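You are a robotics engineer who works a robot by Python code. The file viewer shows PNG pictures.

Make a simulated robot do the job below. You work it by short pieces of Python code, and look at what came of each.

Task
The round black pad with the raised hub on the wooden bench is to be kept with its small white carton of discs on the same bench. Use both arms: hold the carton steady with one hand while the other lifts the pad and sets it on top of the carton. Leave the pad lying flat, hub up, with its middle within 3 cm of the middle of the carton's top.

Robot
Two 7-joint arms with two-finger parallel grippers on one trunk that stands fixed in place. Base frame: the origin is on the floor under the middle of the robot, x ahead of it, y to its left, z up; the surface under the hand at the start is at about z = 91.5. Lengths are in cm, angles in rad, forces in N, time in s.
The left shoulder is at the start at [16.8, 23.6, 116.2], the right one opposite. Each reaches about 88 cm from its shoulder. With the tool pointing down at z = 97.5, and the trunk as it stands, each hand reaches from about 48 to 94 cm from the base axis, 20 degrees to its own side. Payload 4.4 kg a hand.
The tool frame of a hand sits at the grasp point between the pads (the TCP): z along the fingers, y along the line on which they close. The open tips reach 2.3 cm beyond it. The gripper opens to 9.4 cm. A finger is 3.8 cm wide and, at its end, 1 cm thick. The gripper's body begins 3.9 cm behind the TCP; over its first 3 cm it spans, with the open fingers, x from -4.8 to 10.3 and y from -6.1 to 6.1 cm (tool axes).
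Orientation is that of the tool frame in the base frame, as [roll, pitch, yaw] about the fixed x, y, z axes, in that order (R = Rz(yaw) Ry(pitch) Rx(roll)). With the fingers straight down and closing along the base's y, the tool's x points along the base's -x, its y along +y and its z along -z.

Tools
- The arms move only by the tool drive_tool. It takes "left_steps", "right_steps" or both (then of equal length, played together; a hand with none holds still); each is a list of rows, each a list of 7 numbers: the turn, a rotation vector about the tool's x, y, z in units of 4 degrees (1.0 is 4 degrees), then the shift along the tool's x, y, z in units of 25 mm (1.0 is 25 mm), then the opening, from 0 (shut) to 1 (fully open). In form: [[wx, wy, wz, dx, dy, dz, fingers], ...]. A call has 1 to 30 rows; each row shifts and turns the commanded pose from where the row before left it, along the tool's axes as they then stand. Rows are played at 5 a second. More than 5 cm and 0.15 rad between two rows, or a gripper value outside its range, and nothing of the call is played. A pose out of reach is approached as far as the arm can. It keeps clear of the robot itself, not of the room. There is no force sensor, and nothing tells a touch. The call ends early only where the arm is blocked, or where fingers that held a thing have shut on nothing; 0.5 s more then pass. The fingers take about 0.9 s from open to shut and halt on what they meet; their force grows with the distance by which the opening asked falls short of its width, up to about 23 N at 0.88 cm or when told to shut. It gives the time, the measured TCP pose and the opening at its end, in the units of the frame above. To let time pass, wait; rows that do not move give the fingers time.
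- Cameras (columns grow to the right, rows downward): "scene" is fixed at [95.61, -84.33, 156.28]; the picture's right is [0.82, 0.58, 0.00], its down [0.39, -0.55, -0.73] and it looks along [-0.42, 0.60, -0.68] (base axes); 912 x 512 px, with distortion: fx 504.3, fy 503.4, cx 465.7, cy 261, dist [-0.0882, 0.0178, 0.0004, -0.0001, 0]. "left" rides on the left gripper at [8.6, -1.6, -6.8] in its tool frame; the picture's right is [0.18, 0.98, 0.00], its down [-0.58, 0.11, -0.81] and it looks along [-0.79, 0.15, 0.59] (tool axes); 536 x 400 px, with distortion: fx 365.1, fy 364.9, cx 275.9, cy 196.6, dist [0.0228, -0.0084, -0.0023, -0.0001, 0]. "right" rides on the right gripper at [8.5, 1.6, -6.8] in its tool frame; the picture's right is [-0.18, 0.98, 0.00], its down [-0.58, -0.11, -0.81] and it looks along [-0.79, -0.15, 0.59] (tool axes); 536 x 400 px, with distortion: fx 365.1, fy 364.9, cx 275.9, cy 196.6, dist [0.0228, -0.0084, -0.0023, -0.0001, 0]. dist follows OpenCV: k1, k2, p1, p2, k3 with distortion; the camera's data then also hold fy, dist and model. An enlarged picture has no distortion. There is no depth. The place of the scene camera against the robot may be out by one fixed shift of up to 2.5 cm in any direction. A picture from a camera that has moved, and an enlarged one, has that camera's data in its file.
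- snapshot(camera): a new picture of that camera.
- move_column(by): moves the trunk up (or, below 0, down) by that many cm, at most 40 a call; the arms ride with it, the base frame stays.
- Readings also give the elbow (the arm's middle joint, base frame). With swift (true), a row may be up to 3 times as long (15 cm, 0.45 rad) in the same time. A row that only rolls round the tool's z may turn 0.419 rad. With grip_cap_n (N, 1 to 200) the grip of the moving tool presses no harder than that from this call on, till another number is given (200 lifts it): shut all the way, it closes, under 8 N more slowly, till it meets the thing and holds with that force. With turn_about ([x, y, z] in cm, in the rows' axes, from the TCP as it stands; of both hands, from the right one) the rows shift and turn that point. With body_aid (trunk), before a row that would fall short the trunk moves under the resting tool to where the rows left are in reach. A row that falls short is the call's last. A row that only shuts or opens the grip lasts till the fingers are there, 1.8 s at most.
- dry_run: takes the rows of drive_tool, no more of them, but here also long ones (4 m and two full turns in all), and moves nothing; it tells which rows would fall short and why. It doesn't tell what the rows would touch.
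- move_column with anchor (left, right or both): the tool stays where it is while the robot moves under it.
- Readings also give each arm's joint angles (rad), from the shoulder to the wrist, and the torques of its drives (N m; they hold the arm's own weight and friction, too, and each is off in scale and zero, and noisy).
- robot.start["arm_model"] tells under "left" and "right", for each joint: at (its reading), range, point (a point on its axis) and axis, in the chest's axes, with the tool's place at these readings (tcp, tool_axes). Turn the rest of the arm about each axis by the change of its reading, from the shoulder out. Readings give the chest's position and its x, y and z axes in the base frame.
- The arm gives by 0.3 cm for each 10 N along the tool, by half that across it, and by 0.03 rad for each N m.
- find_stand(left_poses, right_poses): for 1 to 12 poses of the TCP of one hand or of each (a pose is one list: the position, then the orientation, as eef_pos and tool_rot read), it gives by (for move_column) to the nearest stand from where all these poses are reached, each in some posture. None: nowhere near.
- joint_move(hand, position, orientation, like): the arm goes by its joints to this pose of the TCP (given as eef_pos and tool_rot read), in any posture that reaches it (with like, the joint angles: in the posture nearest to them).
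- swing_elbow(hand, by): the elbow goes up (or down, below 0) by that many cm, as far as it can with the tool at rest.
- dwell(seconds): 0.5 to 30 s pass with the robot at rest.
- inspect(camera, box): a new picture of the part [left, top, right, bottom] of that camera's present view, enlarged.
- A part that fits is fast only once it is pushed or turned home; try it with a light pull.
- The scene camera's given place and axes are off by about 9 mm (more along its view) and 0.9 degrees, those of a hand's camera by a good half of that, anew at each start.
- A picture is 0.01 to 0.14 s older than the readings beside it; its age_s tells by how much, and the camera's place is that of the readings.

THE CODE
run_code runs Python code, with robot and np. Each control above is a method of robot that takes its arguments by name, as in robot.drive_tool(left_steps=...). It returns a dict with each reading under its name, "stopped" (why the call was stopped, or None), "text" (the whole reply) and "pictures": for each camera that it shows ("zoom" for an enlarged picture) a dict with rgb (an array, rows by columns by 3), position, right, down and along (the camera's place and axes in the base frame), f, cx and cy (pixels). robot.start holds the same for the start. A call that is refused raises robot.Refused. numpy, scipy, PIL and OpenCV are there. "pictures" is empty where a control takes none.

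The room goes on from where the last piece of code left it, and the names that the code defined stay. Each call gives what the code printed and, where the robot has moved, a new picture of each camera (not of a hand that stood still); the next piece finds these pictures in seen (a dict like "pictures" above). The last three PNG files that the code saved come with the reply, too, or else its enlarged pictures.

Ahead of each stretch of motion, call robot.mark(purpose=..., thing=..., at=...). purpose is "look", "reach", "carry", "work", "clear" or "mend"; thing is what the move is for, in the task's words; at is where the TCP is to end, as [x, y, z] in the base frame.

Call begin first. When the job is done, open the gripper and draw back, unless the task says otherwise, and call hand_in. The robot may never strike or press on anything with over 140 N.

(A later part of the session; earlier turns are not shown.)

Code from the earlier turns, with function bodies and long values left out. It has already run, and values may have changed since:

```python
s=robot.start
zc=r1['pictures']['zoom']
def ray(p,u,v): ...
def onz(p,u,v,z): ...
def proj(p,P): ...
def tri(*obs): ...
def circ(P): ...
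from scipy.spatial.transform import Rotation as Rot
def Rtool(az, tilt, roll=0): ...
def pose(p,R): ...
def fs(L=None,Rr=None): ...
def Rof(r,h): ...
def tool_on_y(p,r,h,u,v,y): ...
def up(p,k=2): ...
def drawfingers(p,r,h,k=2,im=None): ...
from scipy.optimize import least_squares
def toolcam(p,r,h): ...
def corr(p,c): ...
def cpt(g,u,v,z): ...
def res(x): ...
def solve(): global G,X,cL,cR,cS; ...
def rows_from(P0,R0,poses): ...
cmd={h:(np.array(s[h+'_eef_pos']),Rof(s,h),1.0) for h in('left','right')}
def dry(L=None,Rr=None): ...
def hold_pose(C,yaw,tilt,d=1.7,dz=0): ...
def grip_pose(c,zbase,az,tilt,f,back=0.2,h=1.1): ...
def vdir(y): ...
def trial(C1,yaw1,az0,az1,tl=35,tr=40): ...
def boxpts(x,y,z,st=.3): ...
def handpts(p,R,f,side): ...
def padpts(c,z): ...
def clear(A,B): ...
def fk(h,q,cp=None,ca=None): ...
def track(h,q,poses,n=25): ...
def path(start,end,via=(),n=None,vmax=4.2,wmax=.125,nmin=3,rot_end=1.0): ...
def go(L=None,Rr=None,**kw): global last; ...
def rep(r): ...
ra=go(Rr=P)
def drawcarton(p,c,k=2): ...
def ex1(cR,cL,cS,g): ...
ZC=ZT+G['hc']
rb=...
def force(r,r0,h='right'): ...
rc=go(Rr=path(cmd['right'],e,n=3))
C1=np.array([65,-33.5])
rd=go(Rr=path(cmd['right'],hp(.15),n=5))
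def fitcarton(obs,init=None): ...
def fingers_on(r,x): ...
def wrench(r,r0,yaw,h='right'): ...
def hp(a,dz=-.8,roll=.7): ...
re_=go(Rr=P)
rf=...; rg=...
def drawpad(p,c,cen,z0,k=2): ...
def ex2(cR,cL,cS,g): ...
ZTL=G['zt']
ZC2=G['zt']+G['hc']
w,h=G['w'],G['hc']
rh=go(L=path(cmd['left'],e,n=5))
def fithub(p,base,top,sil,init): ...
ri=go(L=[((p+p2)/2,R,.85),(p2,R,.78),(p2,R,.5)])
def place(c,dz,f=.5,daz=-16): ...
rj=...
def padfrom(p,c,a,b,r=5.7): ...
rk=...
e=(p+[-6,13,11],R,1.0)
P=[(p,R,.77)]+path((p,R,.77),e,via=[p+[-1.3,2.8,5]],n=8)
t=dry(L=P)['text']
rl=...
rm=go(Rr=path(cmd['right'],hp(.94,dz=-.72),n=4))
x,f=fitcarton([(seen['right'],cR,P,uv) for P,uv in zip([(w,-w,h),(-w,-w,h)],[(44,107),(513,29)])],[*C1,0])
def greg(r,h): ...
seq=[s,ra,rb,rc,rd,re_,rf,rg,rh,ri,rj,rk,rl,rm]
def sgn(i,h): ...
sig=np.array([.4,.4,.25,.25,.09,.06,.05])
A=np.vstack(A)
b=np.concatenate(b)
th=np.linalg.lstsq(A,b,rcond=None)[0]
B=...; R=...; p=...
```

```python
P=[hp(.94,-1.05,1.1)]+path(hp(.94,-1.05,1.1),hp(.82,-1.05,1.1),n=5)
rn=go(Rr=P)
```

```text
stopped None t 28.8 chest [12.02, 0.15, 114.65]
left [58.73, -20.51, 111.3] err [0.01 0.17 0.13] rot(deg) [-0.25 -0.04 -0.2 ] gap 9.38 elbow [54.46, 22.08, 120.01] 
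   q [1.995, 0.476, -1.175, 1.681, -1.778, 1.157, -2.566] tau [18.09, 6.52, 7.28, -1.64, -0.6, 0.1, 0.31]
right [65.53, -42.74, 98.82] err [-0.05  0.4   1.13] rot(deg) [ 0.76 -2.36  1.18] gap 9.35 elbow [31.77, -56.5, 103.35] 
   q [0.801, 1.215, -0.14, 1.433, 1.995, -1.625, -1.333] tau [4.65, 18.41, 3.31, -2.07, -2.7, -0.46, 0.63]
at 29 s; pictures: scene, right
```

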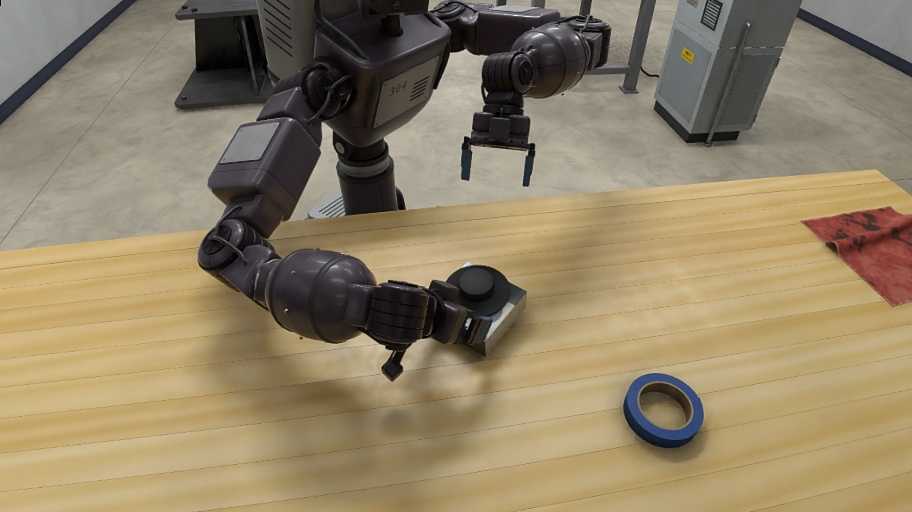

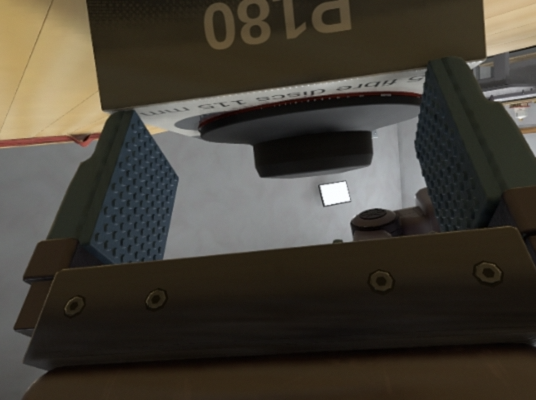

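```python
zn=robot.inspect(camera='right',box=[60,0,536,250])['pictures']['zoom'];up(zn).save('a.png')
zs_=robot.inspect(camera='scene',box=[410,250,550,370])['pictures']['zoom'];up(zs_,1).save('b.png')
zn2=robot.inspect(camera='left',box=[100,0,400,150])['pictures']['zoom'];up(zn2).save('c.png')
```

```text
at 29 s; pictures: a.png, b.png, c.png
```

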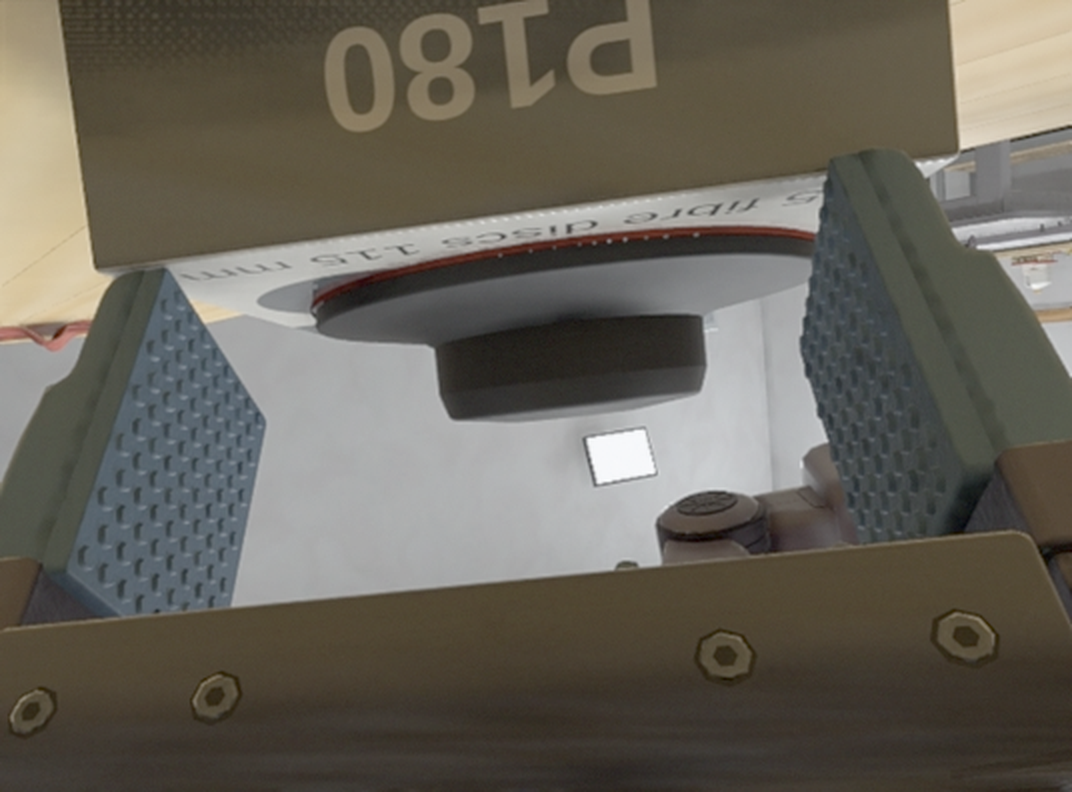

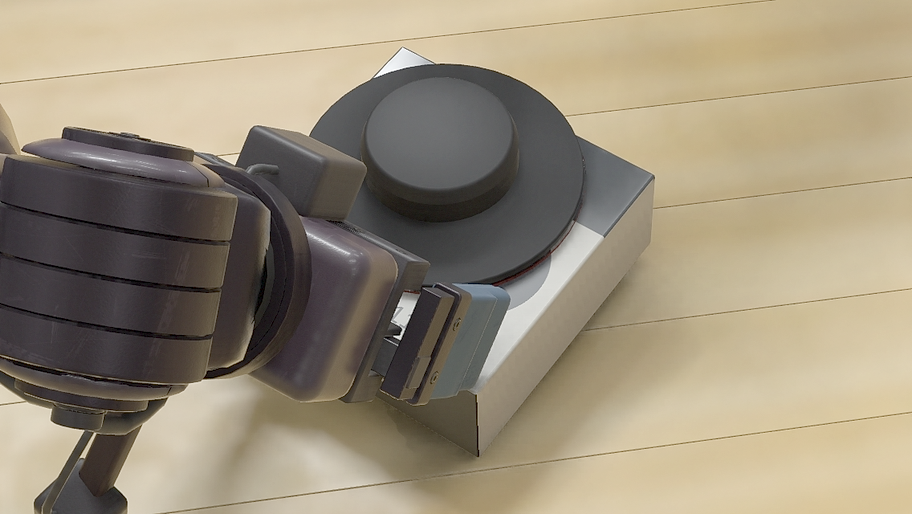

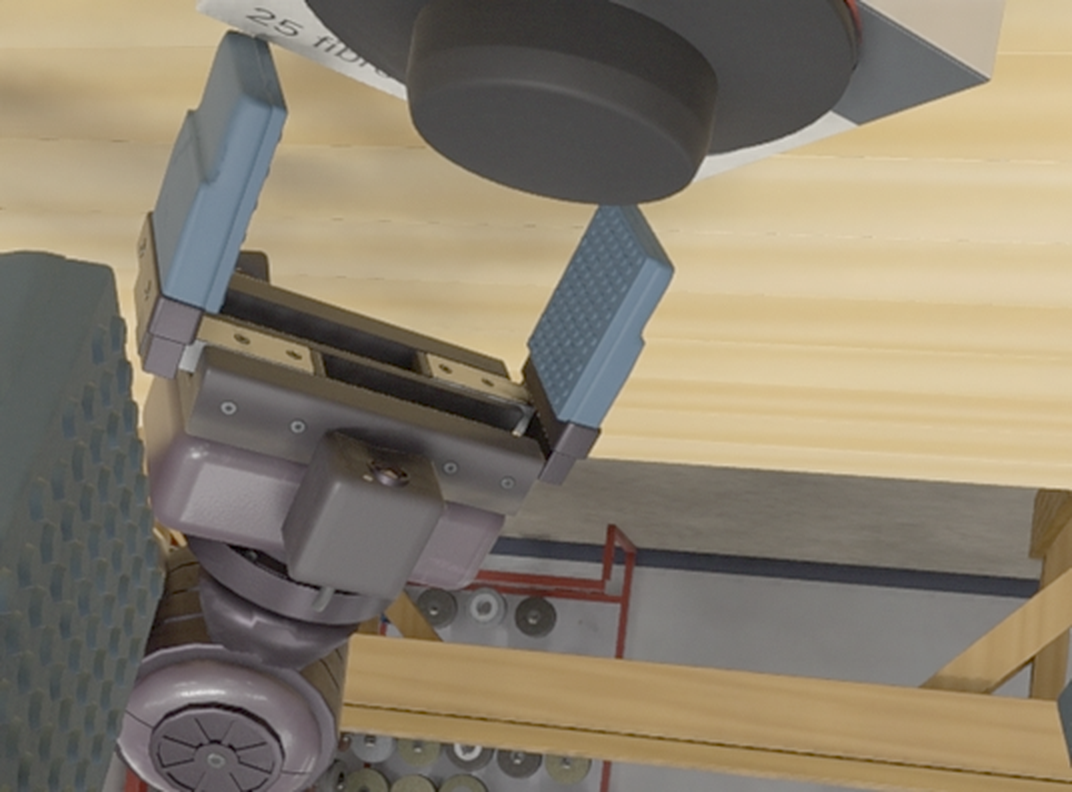

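```python
def fit6(obs,init):
    def f(x):
        R=Rot.from_euler('xyz',x[3:],degrees=True).as_matrix();return np.concatenate([proj(corr(p,c),x[:3]+R@np.array(P))-uv for p,c,P,uv in obs])
    o=least_squares(f,init);return o.x,np.round(o.fun,1)
oS=[(zs_,cS,P,uv) for P,uv in[((w,-w,h),(477,394)),((w,w,h),(654,176)),((-w,w,h),(402,47)),((w,-w,0),(479,456)),((w,w,0),(650,242)),((w,G['bv'],h),(604,237))]]
oR=[(zn,cR,P,np.array(uv)/2-.5) for P,uv in[((w,-w,h),(95,274)),((-w,-w,h),(960,157)),((w,w,h),(325,333))]]
print(fit6(oS,[65,-35,ZTL,0,0,0]));print(fit6(oS+oR,[65,-35,ZTL,0,0,0]))
print(fit6([(zc,cS,P,uv) for P,uv in [((w,-w,h),(409,433)),((w,w,h),(662,238)),((-w,w,h),(488,48)),((-w,-w,h),(246,209)),((w,-w,0),(420,481)),((w,w,0),(663,290))]],[67,-60,ZTL,0,0,0]))
R=Rof(rn,'right');print([np.array(rn['right_eef_pos'])+R@np.array([1.85,y,2.25]) for y in(-5,5)])
```

```text
(array([ 65.56, -35.66,  92.52,   5.91,   0.42,  -1.09]), array([-0.1, -0. ,  0.5,  0.1, -0.1,  0.6, -0.6, -0. , -0.3, -0.8,  0.6,
        0.2]))
(array([ 65.56, -35.53,  92.35,   5.61,   0.22,  -1.05]), array([ 1.9, -0.8,  1.7,  0.7,  1.5,  2.4,  1.4, -0.3,  0.8,  0.1,  2.1,
        0.4, -1.3, -1.5,  5.4,  1.1,  3.3,  2.1]))
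(array([ 67.88, -60.7 ,  91.72,   0.24,   0.05, -14.09]), array([-0.4,  0.4,  0.1,  0.3,  0.4,  1.1, -1. , -0.7,  0.9, -0.5,  0.1,
       -0.6]))
[array([ 70.58, -42.31,  96.04]), array([ 60.59, -42.52,  95.82])]
at 29 s; pictures: none, as the robot has not moved
```

```python
p,R,f=cmd['right'];R2=hp(.82,0,.2)[1]
e=(p+[0,.85,.8],R2,1.0)
robot.mark(purpose='mend',thing='carton',at=[float(v) for v in e[0]])
ro=go(Rr=path(cmd['right'],e,via=[p+[0,.45,.25]],n=7))
zs2=robot.inspect(camera='scene',box=[410,250,550,370])['pictures']['zoom'];up(zs2,1).save('b.png')
zo=robot.inspect(camera='right',box=[60,0,536,250])['pictures']['zoom'];up(zo).save('a.png')
```

```text
stopped None t 30.4 chest [12.22, -0.06, 114.64]
left [58.88, -20.64, 111.21] err [0.16 0.04 0.04] rot(deg) [-0.19 -0.01 -0.2 ] gap 9.38 elbow [54.44, 22.27, 120.19] 
   q [1.998, 0.478, -1.173, 1.682, -1.778, 1.161, -2.564] tau [17.68, 5.73, 7.46, -1.64, -0.59, 0.06, 0.29]
right [65.59, -42.4, 98.7] err [ 0.01 -0.11  0.21] rot(deg) [-0.02 -0.43  0.13] gap 9.37 elbow [31.39, -56.68, 103.13] 
   q [0.801, 1.22, -0.143, 1.454, 1.986, -1.616, -1.293] tau [14.35, 18.28, 9.3, 2.46, 0.87, -0.11, -0.08]
at 30 s; pictures: scene, right, b.png, a.png
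```

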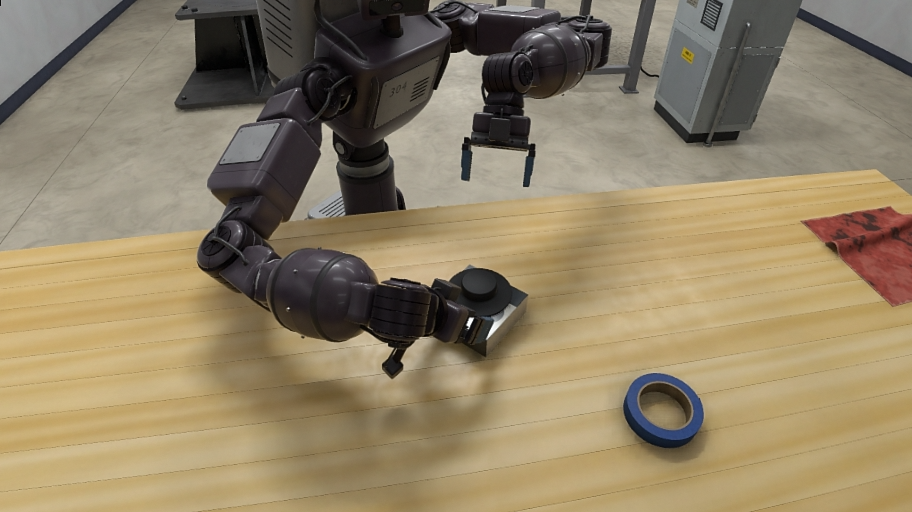

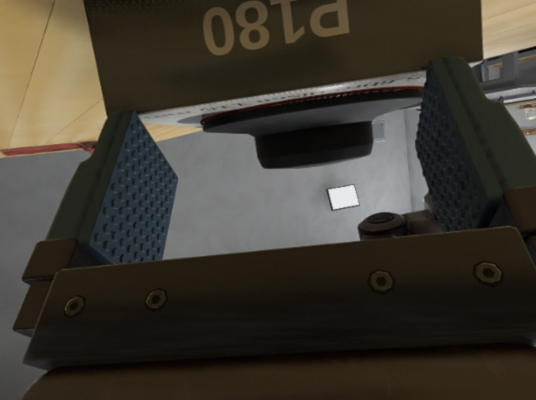

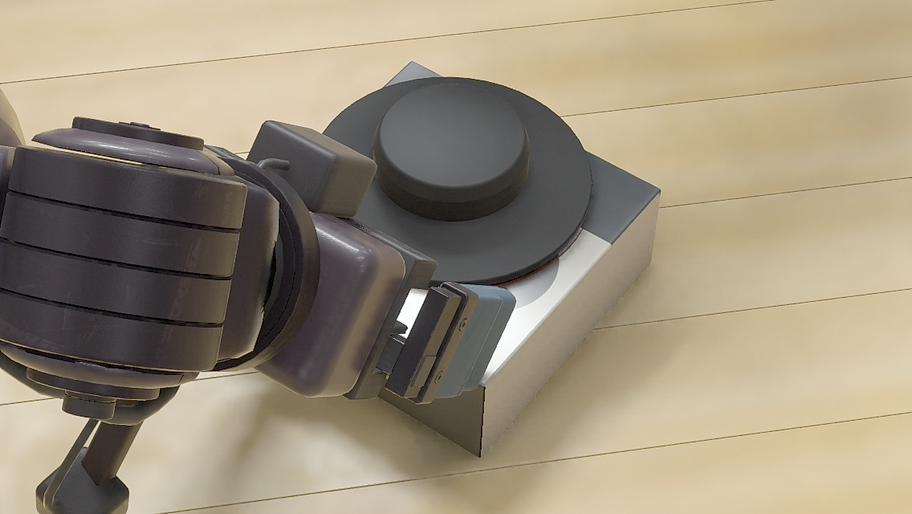

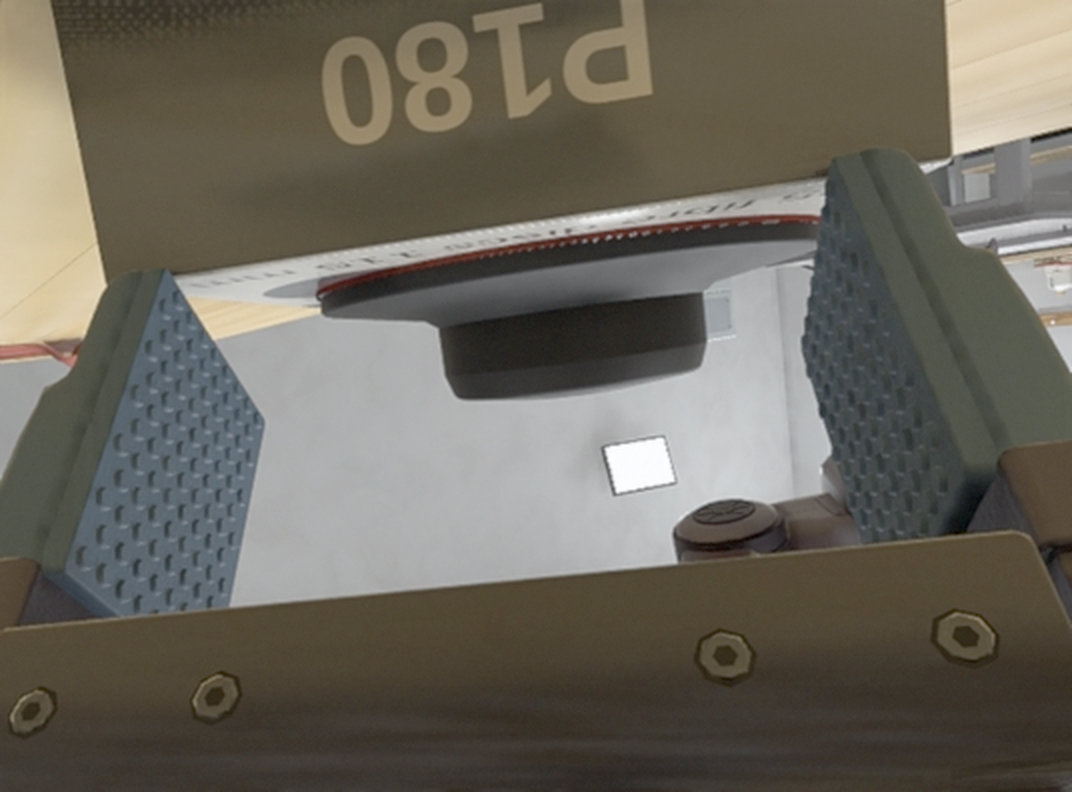

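```python
oS=[(zs2,cS,P,uv) for P,uv in[((w,-w,h),(484,387)),((w,w,h),(660,190)),((-w,w,h),(412,61)),((w,-w,0),(480,456)),((w,w,0),(652,256)),((w,G['bv'],h),(611,244))]]
x6,f=fit6(oS,[65,-35,ZTL,0,0,0]);print(x6,f)
q=corr(zs2,cS);pc=circ([onz(q,*uv,ZC2+.55) for uv in[(325,132),(350,104),(390,83),(470,78),(520,92),(560,117),(585,150)]]);print(pc)
CC=x6[:2];CY=x6[5];PC=pc[0]
def push_pose(C,yaw,gap=0,hz=1.6,tilt=-2,du=-.2):
    R=Rtool(yaw+90,tilt);v=vdir(yaw);u=np.array([v[1],-v[0]])
    k=np.r_[np.array(C)+v*(G['w']+gap)+u*du,ZTL+hz];return k-R@np.array([1.9,0,2.3]),R,1.0
Zc=Rot.from_euler('z',CY,degrees=True).as_matrix()
OB=np.vstack([boxpts((-w,w),(-w,w),(0,h))@Zc.T+[*CC,ZTL],padpts(PC,ZC2),boxpts((-2,2),(-2,2),(2.8,2.85))+[*PC,ZC2]])
e=push_pose(CC,CY,gap=1.3);p=cmd['right'][0]
P=path(cmd['right'],e,via=[p+[0,-1,8.5],e[0]+[0,3,13.5]],n=15,rot_end=.75)
for x in P: print(x[0],clear(OB,handpts(*x,1)))
endp=push_pose([G['cx'],G['cy']],-9)
print(dry(Rr=P+[endp])['text'])
track('right',ro['right_joint angles'],[P[7],P[-1],push_pose([66.5,-48],-5),endp]);
```

```text
[ 65.52 -35.25  91.63   1.56   0.17  -1.6 ] [-0.3  0.6  0.1 -1.5  0.3 -0.2  0.6 -0.6 -0.5  1.4 -0.2  0.2]
(array([ 64.77, -33.91]), np.float64(5.54), np.float64(0.05))
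[ 65.58 -42.32  98.79] 0.3
[ 65.58 -42.29  99.67] 0.99
[ 65.58 -41.91 101.03] 2.16
[ 65.58 -40.84 102.58] 3.68
[ 65.58 -39.01 103.95] 4.15
[ 65.58 -36.6  104.9 ] 4.15
[ 65.58 -33.86 105.28] 4.09
[ 65.58 -31.04 104.99] 3.96
[ 65.58 -28.49 103.92] 3.78
[ 65.58 -26.65 102.12] 3.56
[ 65.58 -25.75 100.02] 2.18
[ 65.58 -25.54  98.13] 1.6
[ 65.58 -25.63  96.72] 1.51
[ 65.58 -25.78  95.85] 1.34
[ 65.58 -25.84  95.56] 1.28
right hand would fall short: row 12, 13, 14, 15 (row 12: the arm would meet the other arm; short by 0.3 cm and 0.0 rad; another posture of the arm reaches the last pose; with body_aid the robot looks for a place from which the rows are in reach)
right [ 1.23  1.22 -0.51  1.78  1.56 -1.83 -0.76] err 0.0 elbow [ 39.7  -53.12 109.62] wrist [ 65.57 -33.02 121.06]
right [ 1.22  1.07 -0.69  1.82  1.33 -1.8  -0.65] err 0.0 elbow [ 42.03 -49.93 105.37] wrist [ 65.6  -25.27 111.75]
right [ 1.1   1.28 -0.6   1.67  1.38 -1.7  -0.92] err 0.0 elbow [ 36.4  -55.25 108.38] wrist [ 67.06 -39.34 111.75]
right [ 1.07  1.35 -0.58  1.37  1.4  -1.65 -1.2 ] err 0.0 elbow [ 34.65 -56.59 110.05] wrist [ 69.02 -52.12 111.75]
at 30 s; pictures: scene
```

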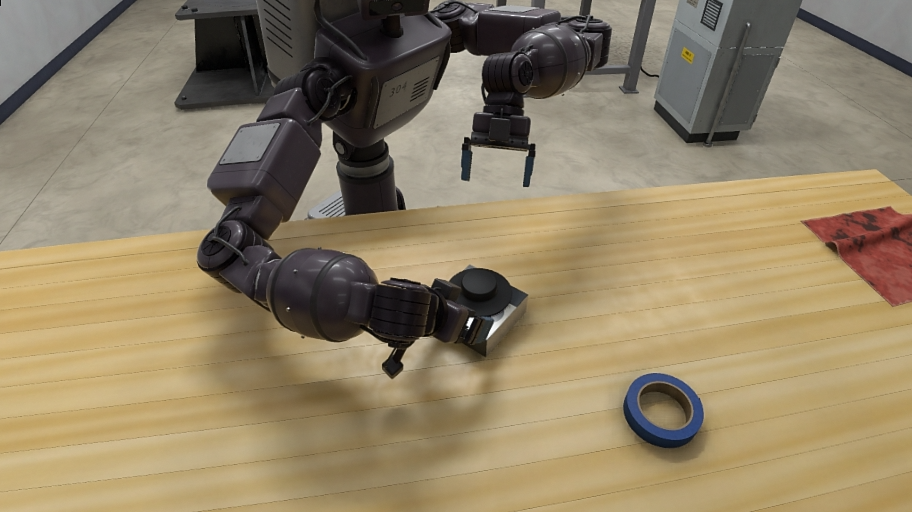

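```python
P=path(cmd['right'],e,via=[p+[0,-1,7.5],e[0]+[0,3,12.5]],n=14,rot_end=.75)
pl,Rl,_=cmd['left'];PLf=path(cmd['left'],(pl+[-3,18,1],Rtool(-50,30),1.0),n=8);PLf+= [PLf[-1]]*(len(P)-8)
print([clear(OB,handpts(*x,1)) for x in P]);print([clear(handpts(*a,-1),handpts(*b,1)) for a,b in zip(PLf,P)])
t=dry(PLf+[PLf[-1]],P+[endp])['text'];print(t)
if t.startswith('every'):
    robot.mark(purpose='reach',thing='carton',at=[float(v) for v in e[0]])
    rp=go(PLf,P)
    zs3=robot.inspect(camera='scene',box=[420,230,580,370])['pictures']['zoom'];up(zs3,1).save('b.png')
```

```text
[0.32, 1.07, 2.28, 3.69, 3.62, 3.45, 3.34, 3.26, 3.59, 2.29, 1.6, 1.53, 1.35, 1.28]
[19.23, 20.27, 21.63, 22.86, 23.35, 23.0, 21.49, 18.31, 15.23, 13.53, 13.07, 13.07, 13.18, 13.23]
every row is in reach
stopped None t 34.2 chest [12.05, -0.06, 114.79]
left [55.57, -2.64, 112.09] err [-0.15  0.04 -0.08] rot(deg) [ 0.18 -0.08 -0.12] gap 9.38 elbow [51.02, 37.82, 121.95] 
   q [1.925, 0.902, -1.121, 2.135, -1.721, 1.311, -2.302] tau [15.88, 5.38, 6.74, -2.87, -0.73, 0.25, 0.32]
right [65.45, -25.92, 95.65] err [-0.13 -0.08  0.09] rot(deg) [-0.01 -0.21  0.17] gap 9.37 elbow [42.05, -50.44, 107.68] 
   q [1.286, 1.134, -0.806, 1.826, 1.384, -1.723, -0.634] tau [19.15, 11.81, 11.63, 0.9, -0.07, 0.04, -0.13]
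at 34 s; pictures: scene, right, left, b.png
```

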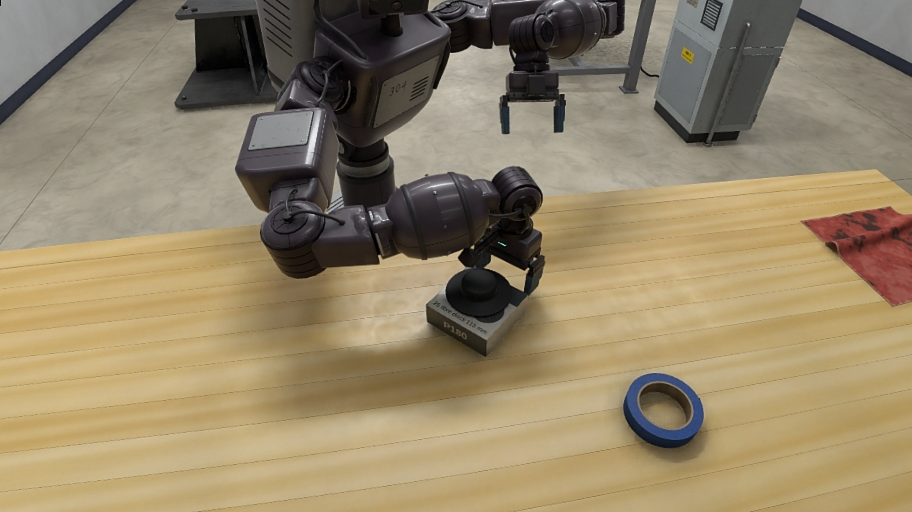

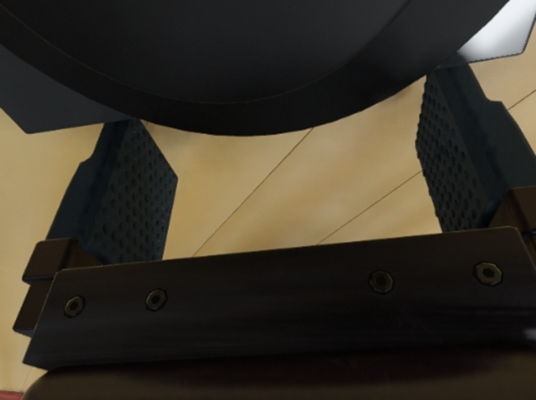

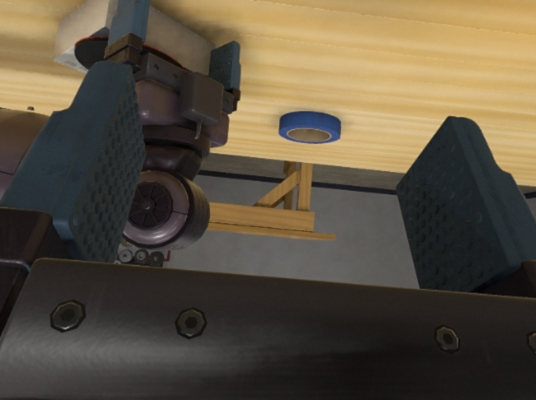

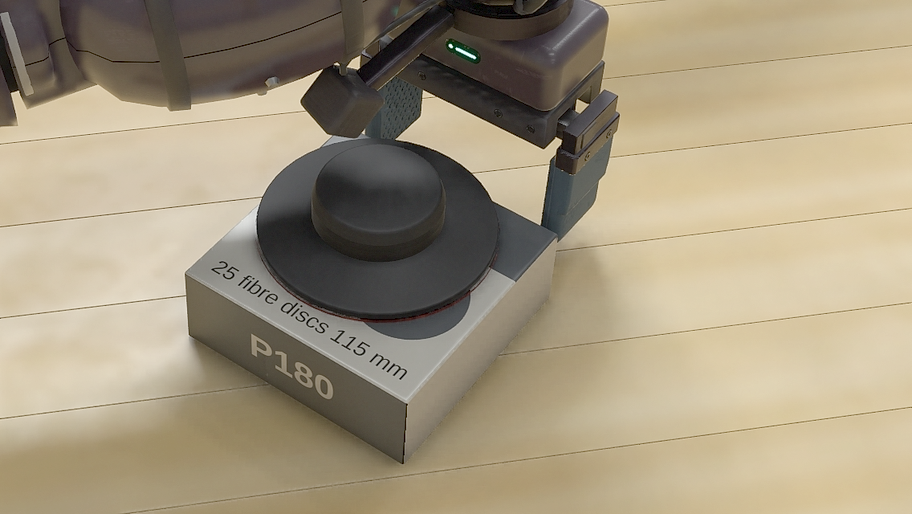

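```python
x,f=fitcarton([(seen['right'],cR,P_,uv) for P_,uv in zip([(w,w,h),(-w,w,h)],[(25,134),(525,54)])],[*CC,CY]);print(x,f)
P=path(cmd['right'],endp,n=17);t=dry(Rr=P)['text'];print(t)
if t.startswith('every') and np.linalg.norm(x[:2]-CC)<.5:
    robot.mark(purpose='work',thing='carton',at=[float(v) for v in endp[0]])
    rq=go(Rr=P)
```

```text
[ 65.68 -35.35  -1.24  -0.01] [-0.1 -0.   0.   0.   0. ]
every row is in reach
stopped None t 37.9 chest [12.03, -0.05, 114.8]
left [55.61, -2.66, 112.11] err [-0.11  0.02 -0.06] rot(deg) [ 0.18 -0.08 -0.12] gap 9.38 elbow [51.02, 37.82, 121.95] 
   q [1.925, 0.901, -1.121, 2.131, -1.721, 1.311, -2.304] tau [15.79, 5.29, 6.76, -2.72, -0.68, 0.15, 0.3]
right [68.87, -52.49, 95.59] err [-0.06  0.19  0.03] rot(deg) [ 0.22 -0.07  0.22] gap 9.37 elbow [34.36, -56.47, 111.88] 
   q [1.138, 1.396, -0.719, 1.37, 1.47, -1.58, -1.19] tau [16.96, 19.17, 11.62, -0.7, -0.48, -0.01, -0.23]
at 38 s; pictures: scene, right
```

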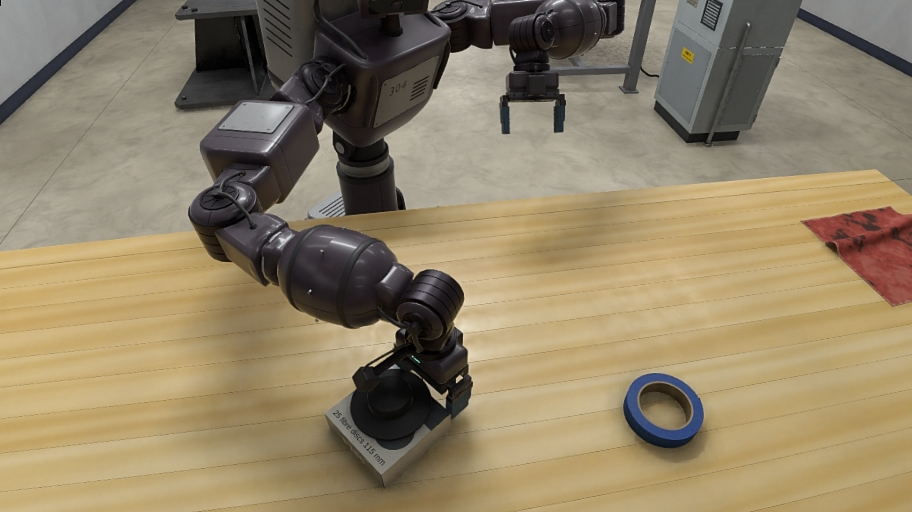

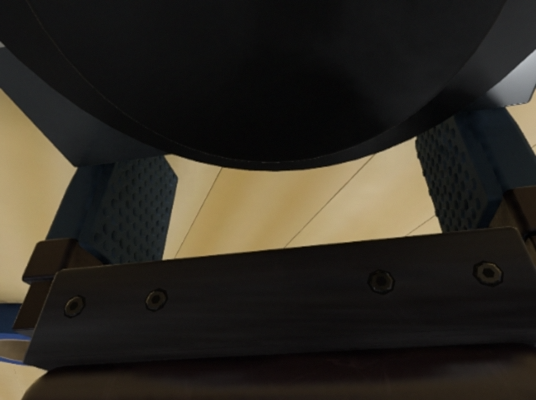

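```python
p,R,f=cmd['right'];e=(p+[-7,12,14],R,1.0)
P=path(cmd['right'],e,via=[p+[.7,5,3]],n=9);t=dry(Rr=P)['text'];print(t)
if t.startswith('every'):
    robot.mark(purpose='clear',thing='carton',at=[float(v) for v in e[0]])
    rr_=go(Rr=P)
    zf=robot.inspect(camera='scene',box=[310,350,470,500])['pictures']['zoom'];up(zf,1).save('b.png')
```

```text
every row is in reach
stopped None t 40.0 chest [12.05, -0.06, 114.78]
left [55.61, -2.67, 112.1] err [-0.11  0.01 -0.07] rot(deg) [ 0.18 -0.08 -0.12] gap 9.38 elbow [51.18, 38.06, 122.16] 
   q [1.925, 0.901, -1.121, 2.131, -1.721, 1.311, -2.304] tau [15.97, 5.43, 6.6, -2.76, -0.69, 0.17, 0.29]
right [61.68, -40.57, 109.59] err [-0.25  0.11  0.03] rot(deg) [-0.09 -0.19  0.17] gap 9.37 elbow [33.16, -57.59, 118.16] 
   q [1.276, 1.527, -0.614, 1.815, 1.662, -1.813, -0.784] tau [13.82, 14.79, 12.03, -1.58, 0.01, 0.12, -0.28]
at 40 s; pictures: scene, right, b.png
```

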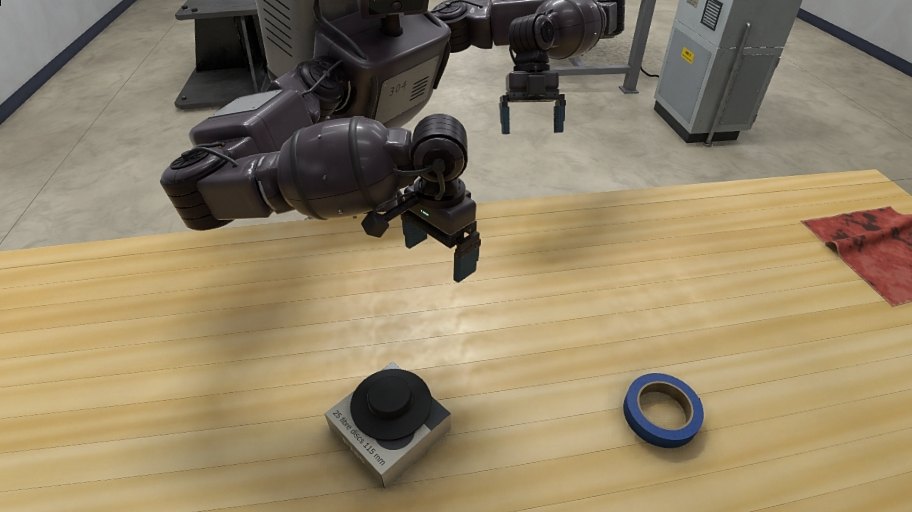

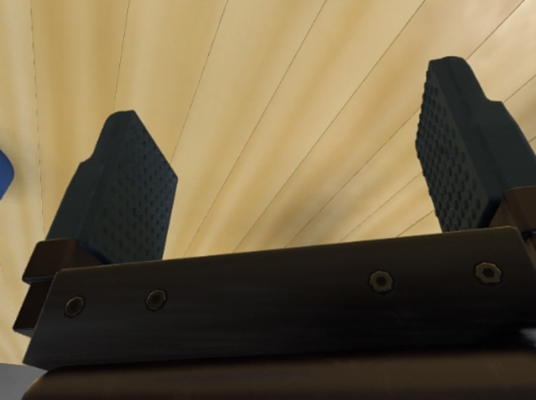

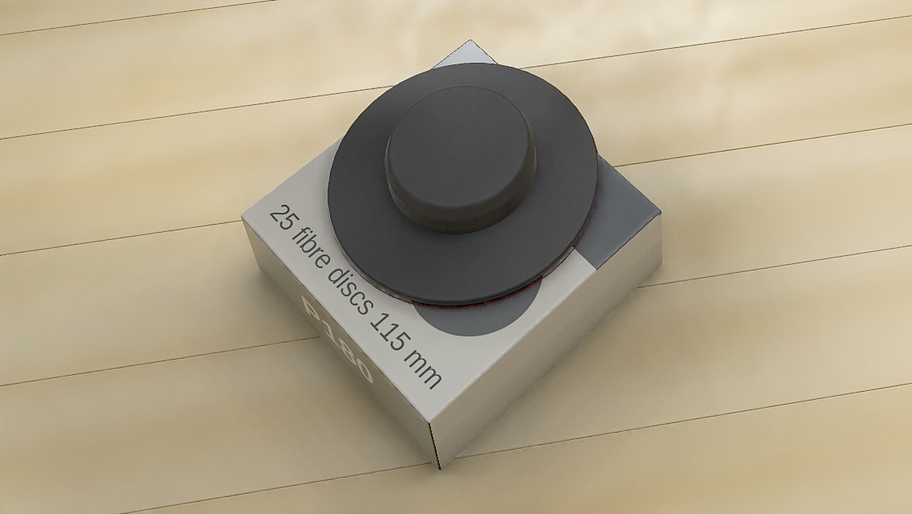

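```python
x6,f=fit6([(zf,cS,P_,uv) for P_,uv in[((w,-w,h),(429,422)),((w,w,h),(661,211)),((-w,w,h),(470,39)),((-w,-w,h),(241,216)),((w,-w,0),(440,470)),((w,w,0),(661,263))]],[67,-60,ZTL,0,0,0]);print(x6,f)
q=corr(zf,cS);pc=circ([onz(q,*uv,ZC2+.55) for uv in[(328,185),(345,133),(390,88),(470,62),(530,73),(575,105),(597,155)]]);pb=circ([onz(q,*uv,ZC2) for uv in[(350,266),(390,295),(450,309),(510,298),(560,266),(590,220)]])
print(pc,pb,'offset',np.linalg.norm(pc[0]-x6[:2]),np.linalg.norm(pb[0]-x6[:2]),'carton moved',np.linalg.norm(x6[:2]-[G['cx'],G['cy']]),'turned',x6[5]-G['yaw'])
```

```text
[ 67.51 -60.37  91.7    0.27   0.35  -8.85] [ 0.1  0.4  0.   0.4 -0.2  1.  -0.6 -0.5 -0.  -0.6  0.7 -0.6]
(array([ 66.99, -58.93]), np.float64(5.6), np.float64(0.013)) (array([ 67.05, -59.  ]), np.float64(5.63), np.float64(0.03)) offset 1.5299841519908035 1.4471938632288688 carton moved 0.49374481916020413 turned 5.048822812029599
at 40 s; pictures: none, as the robot has not moved
```

Request:
hand_in()

```text
Handed in.
```

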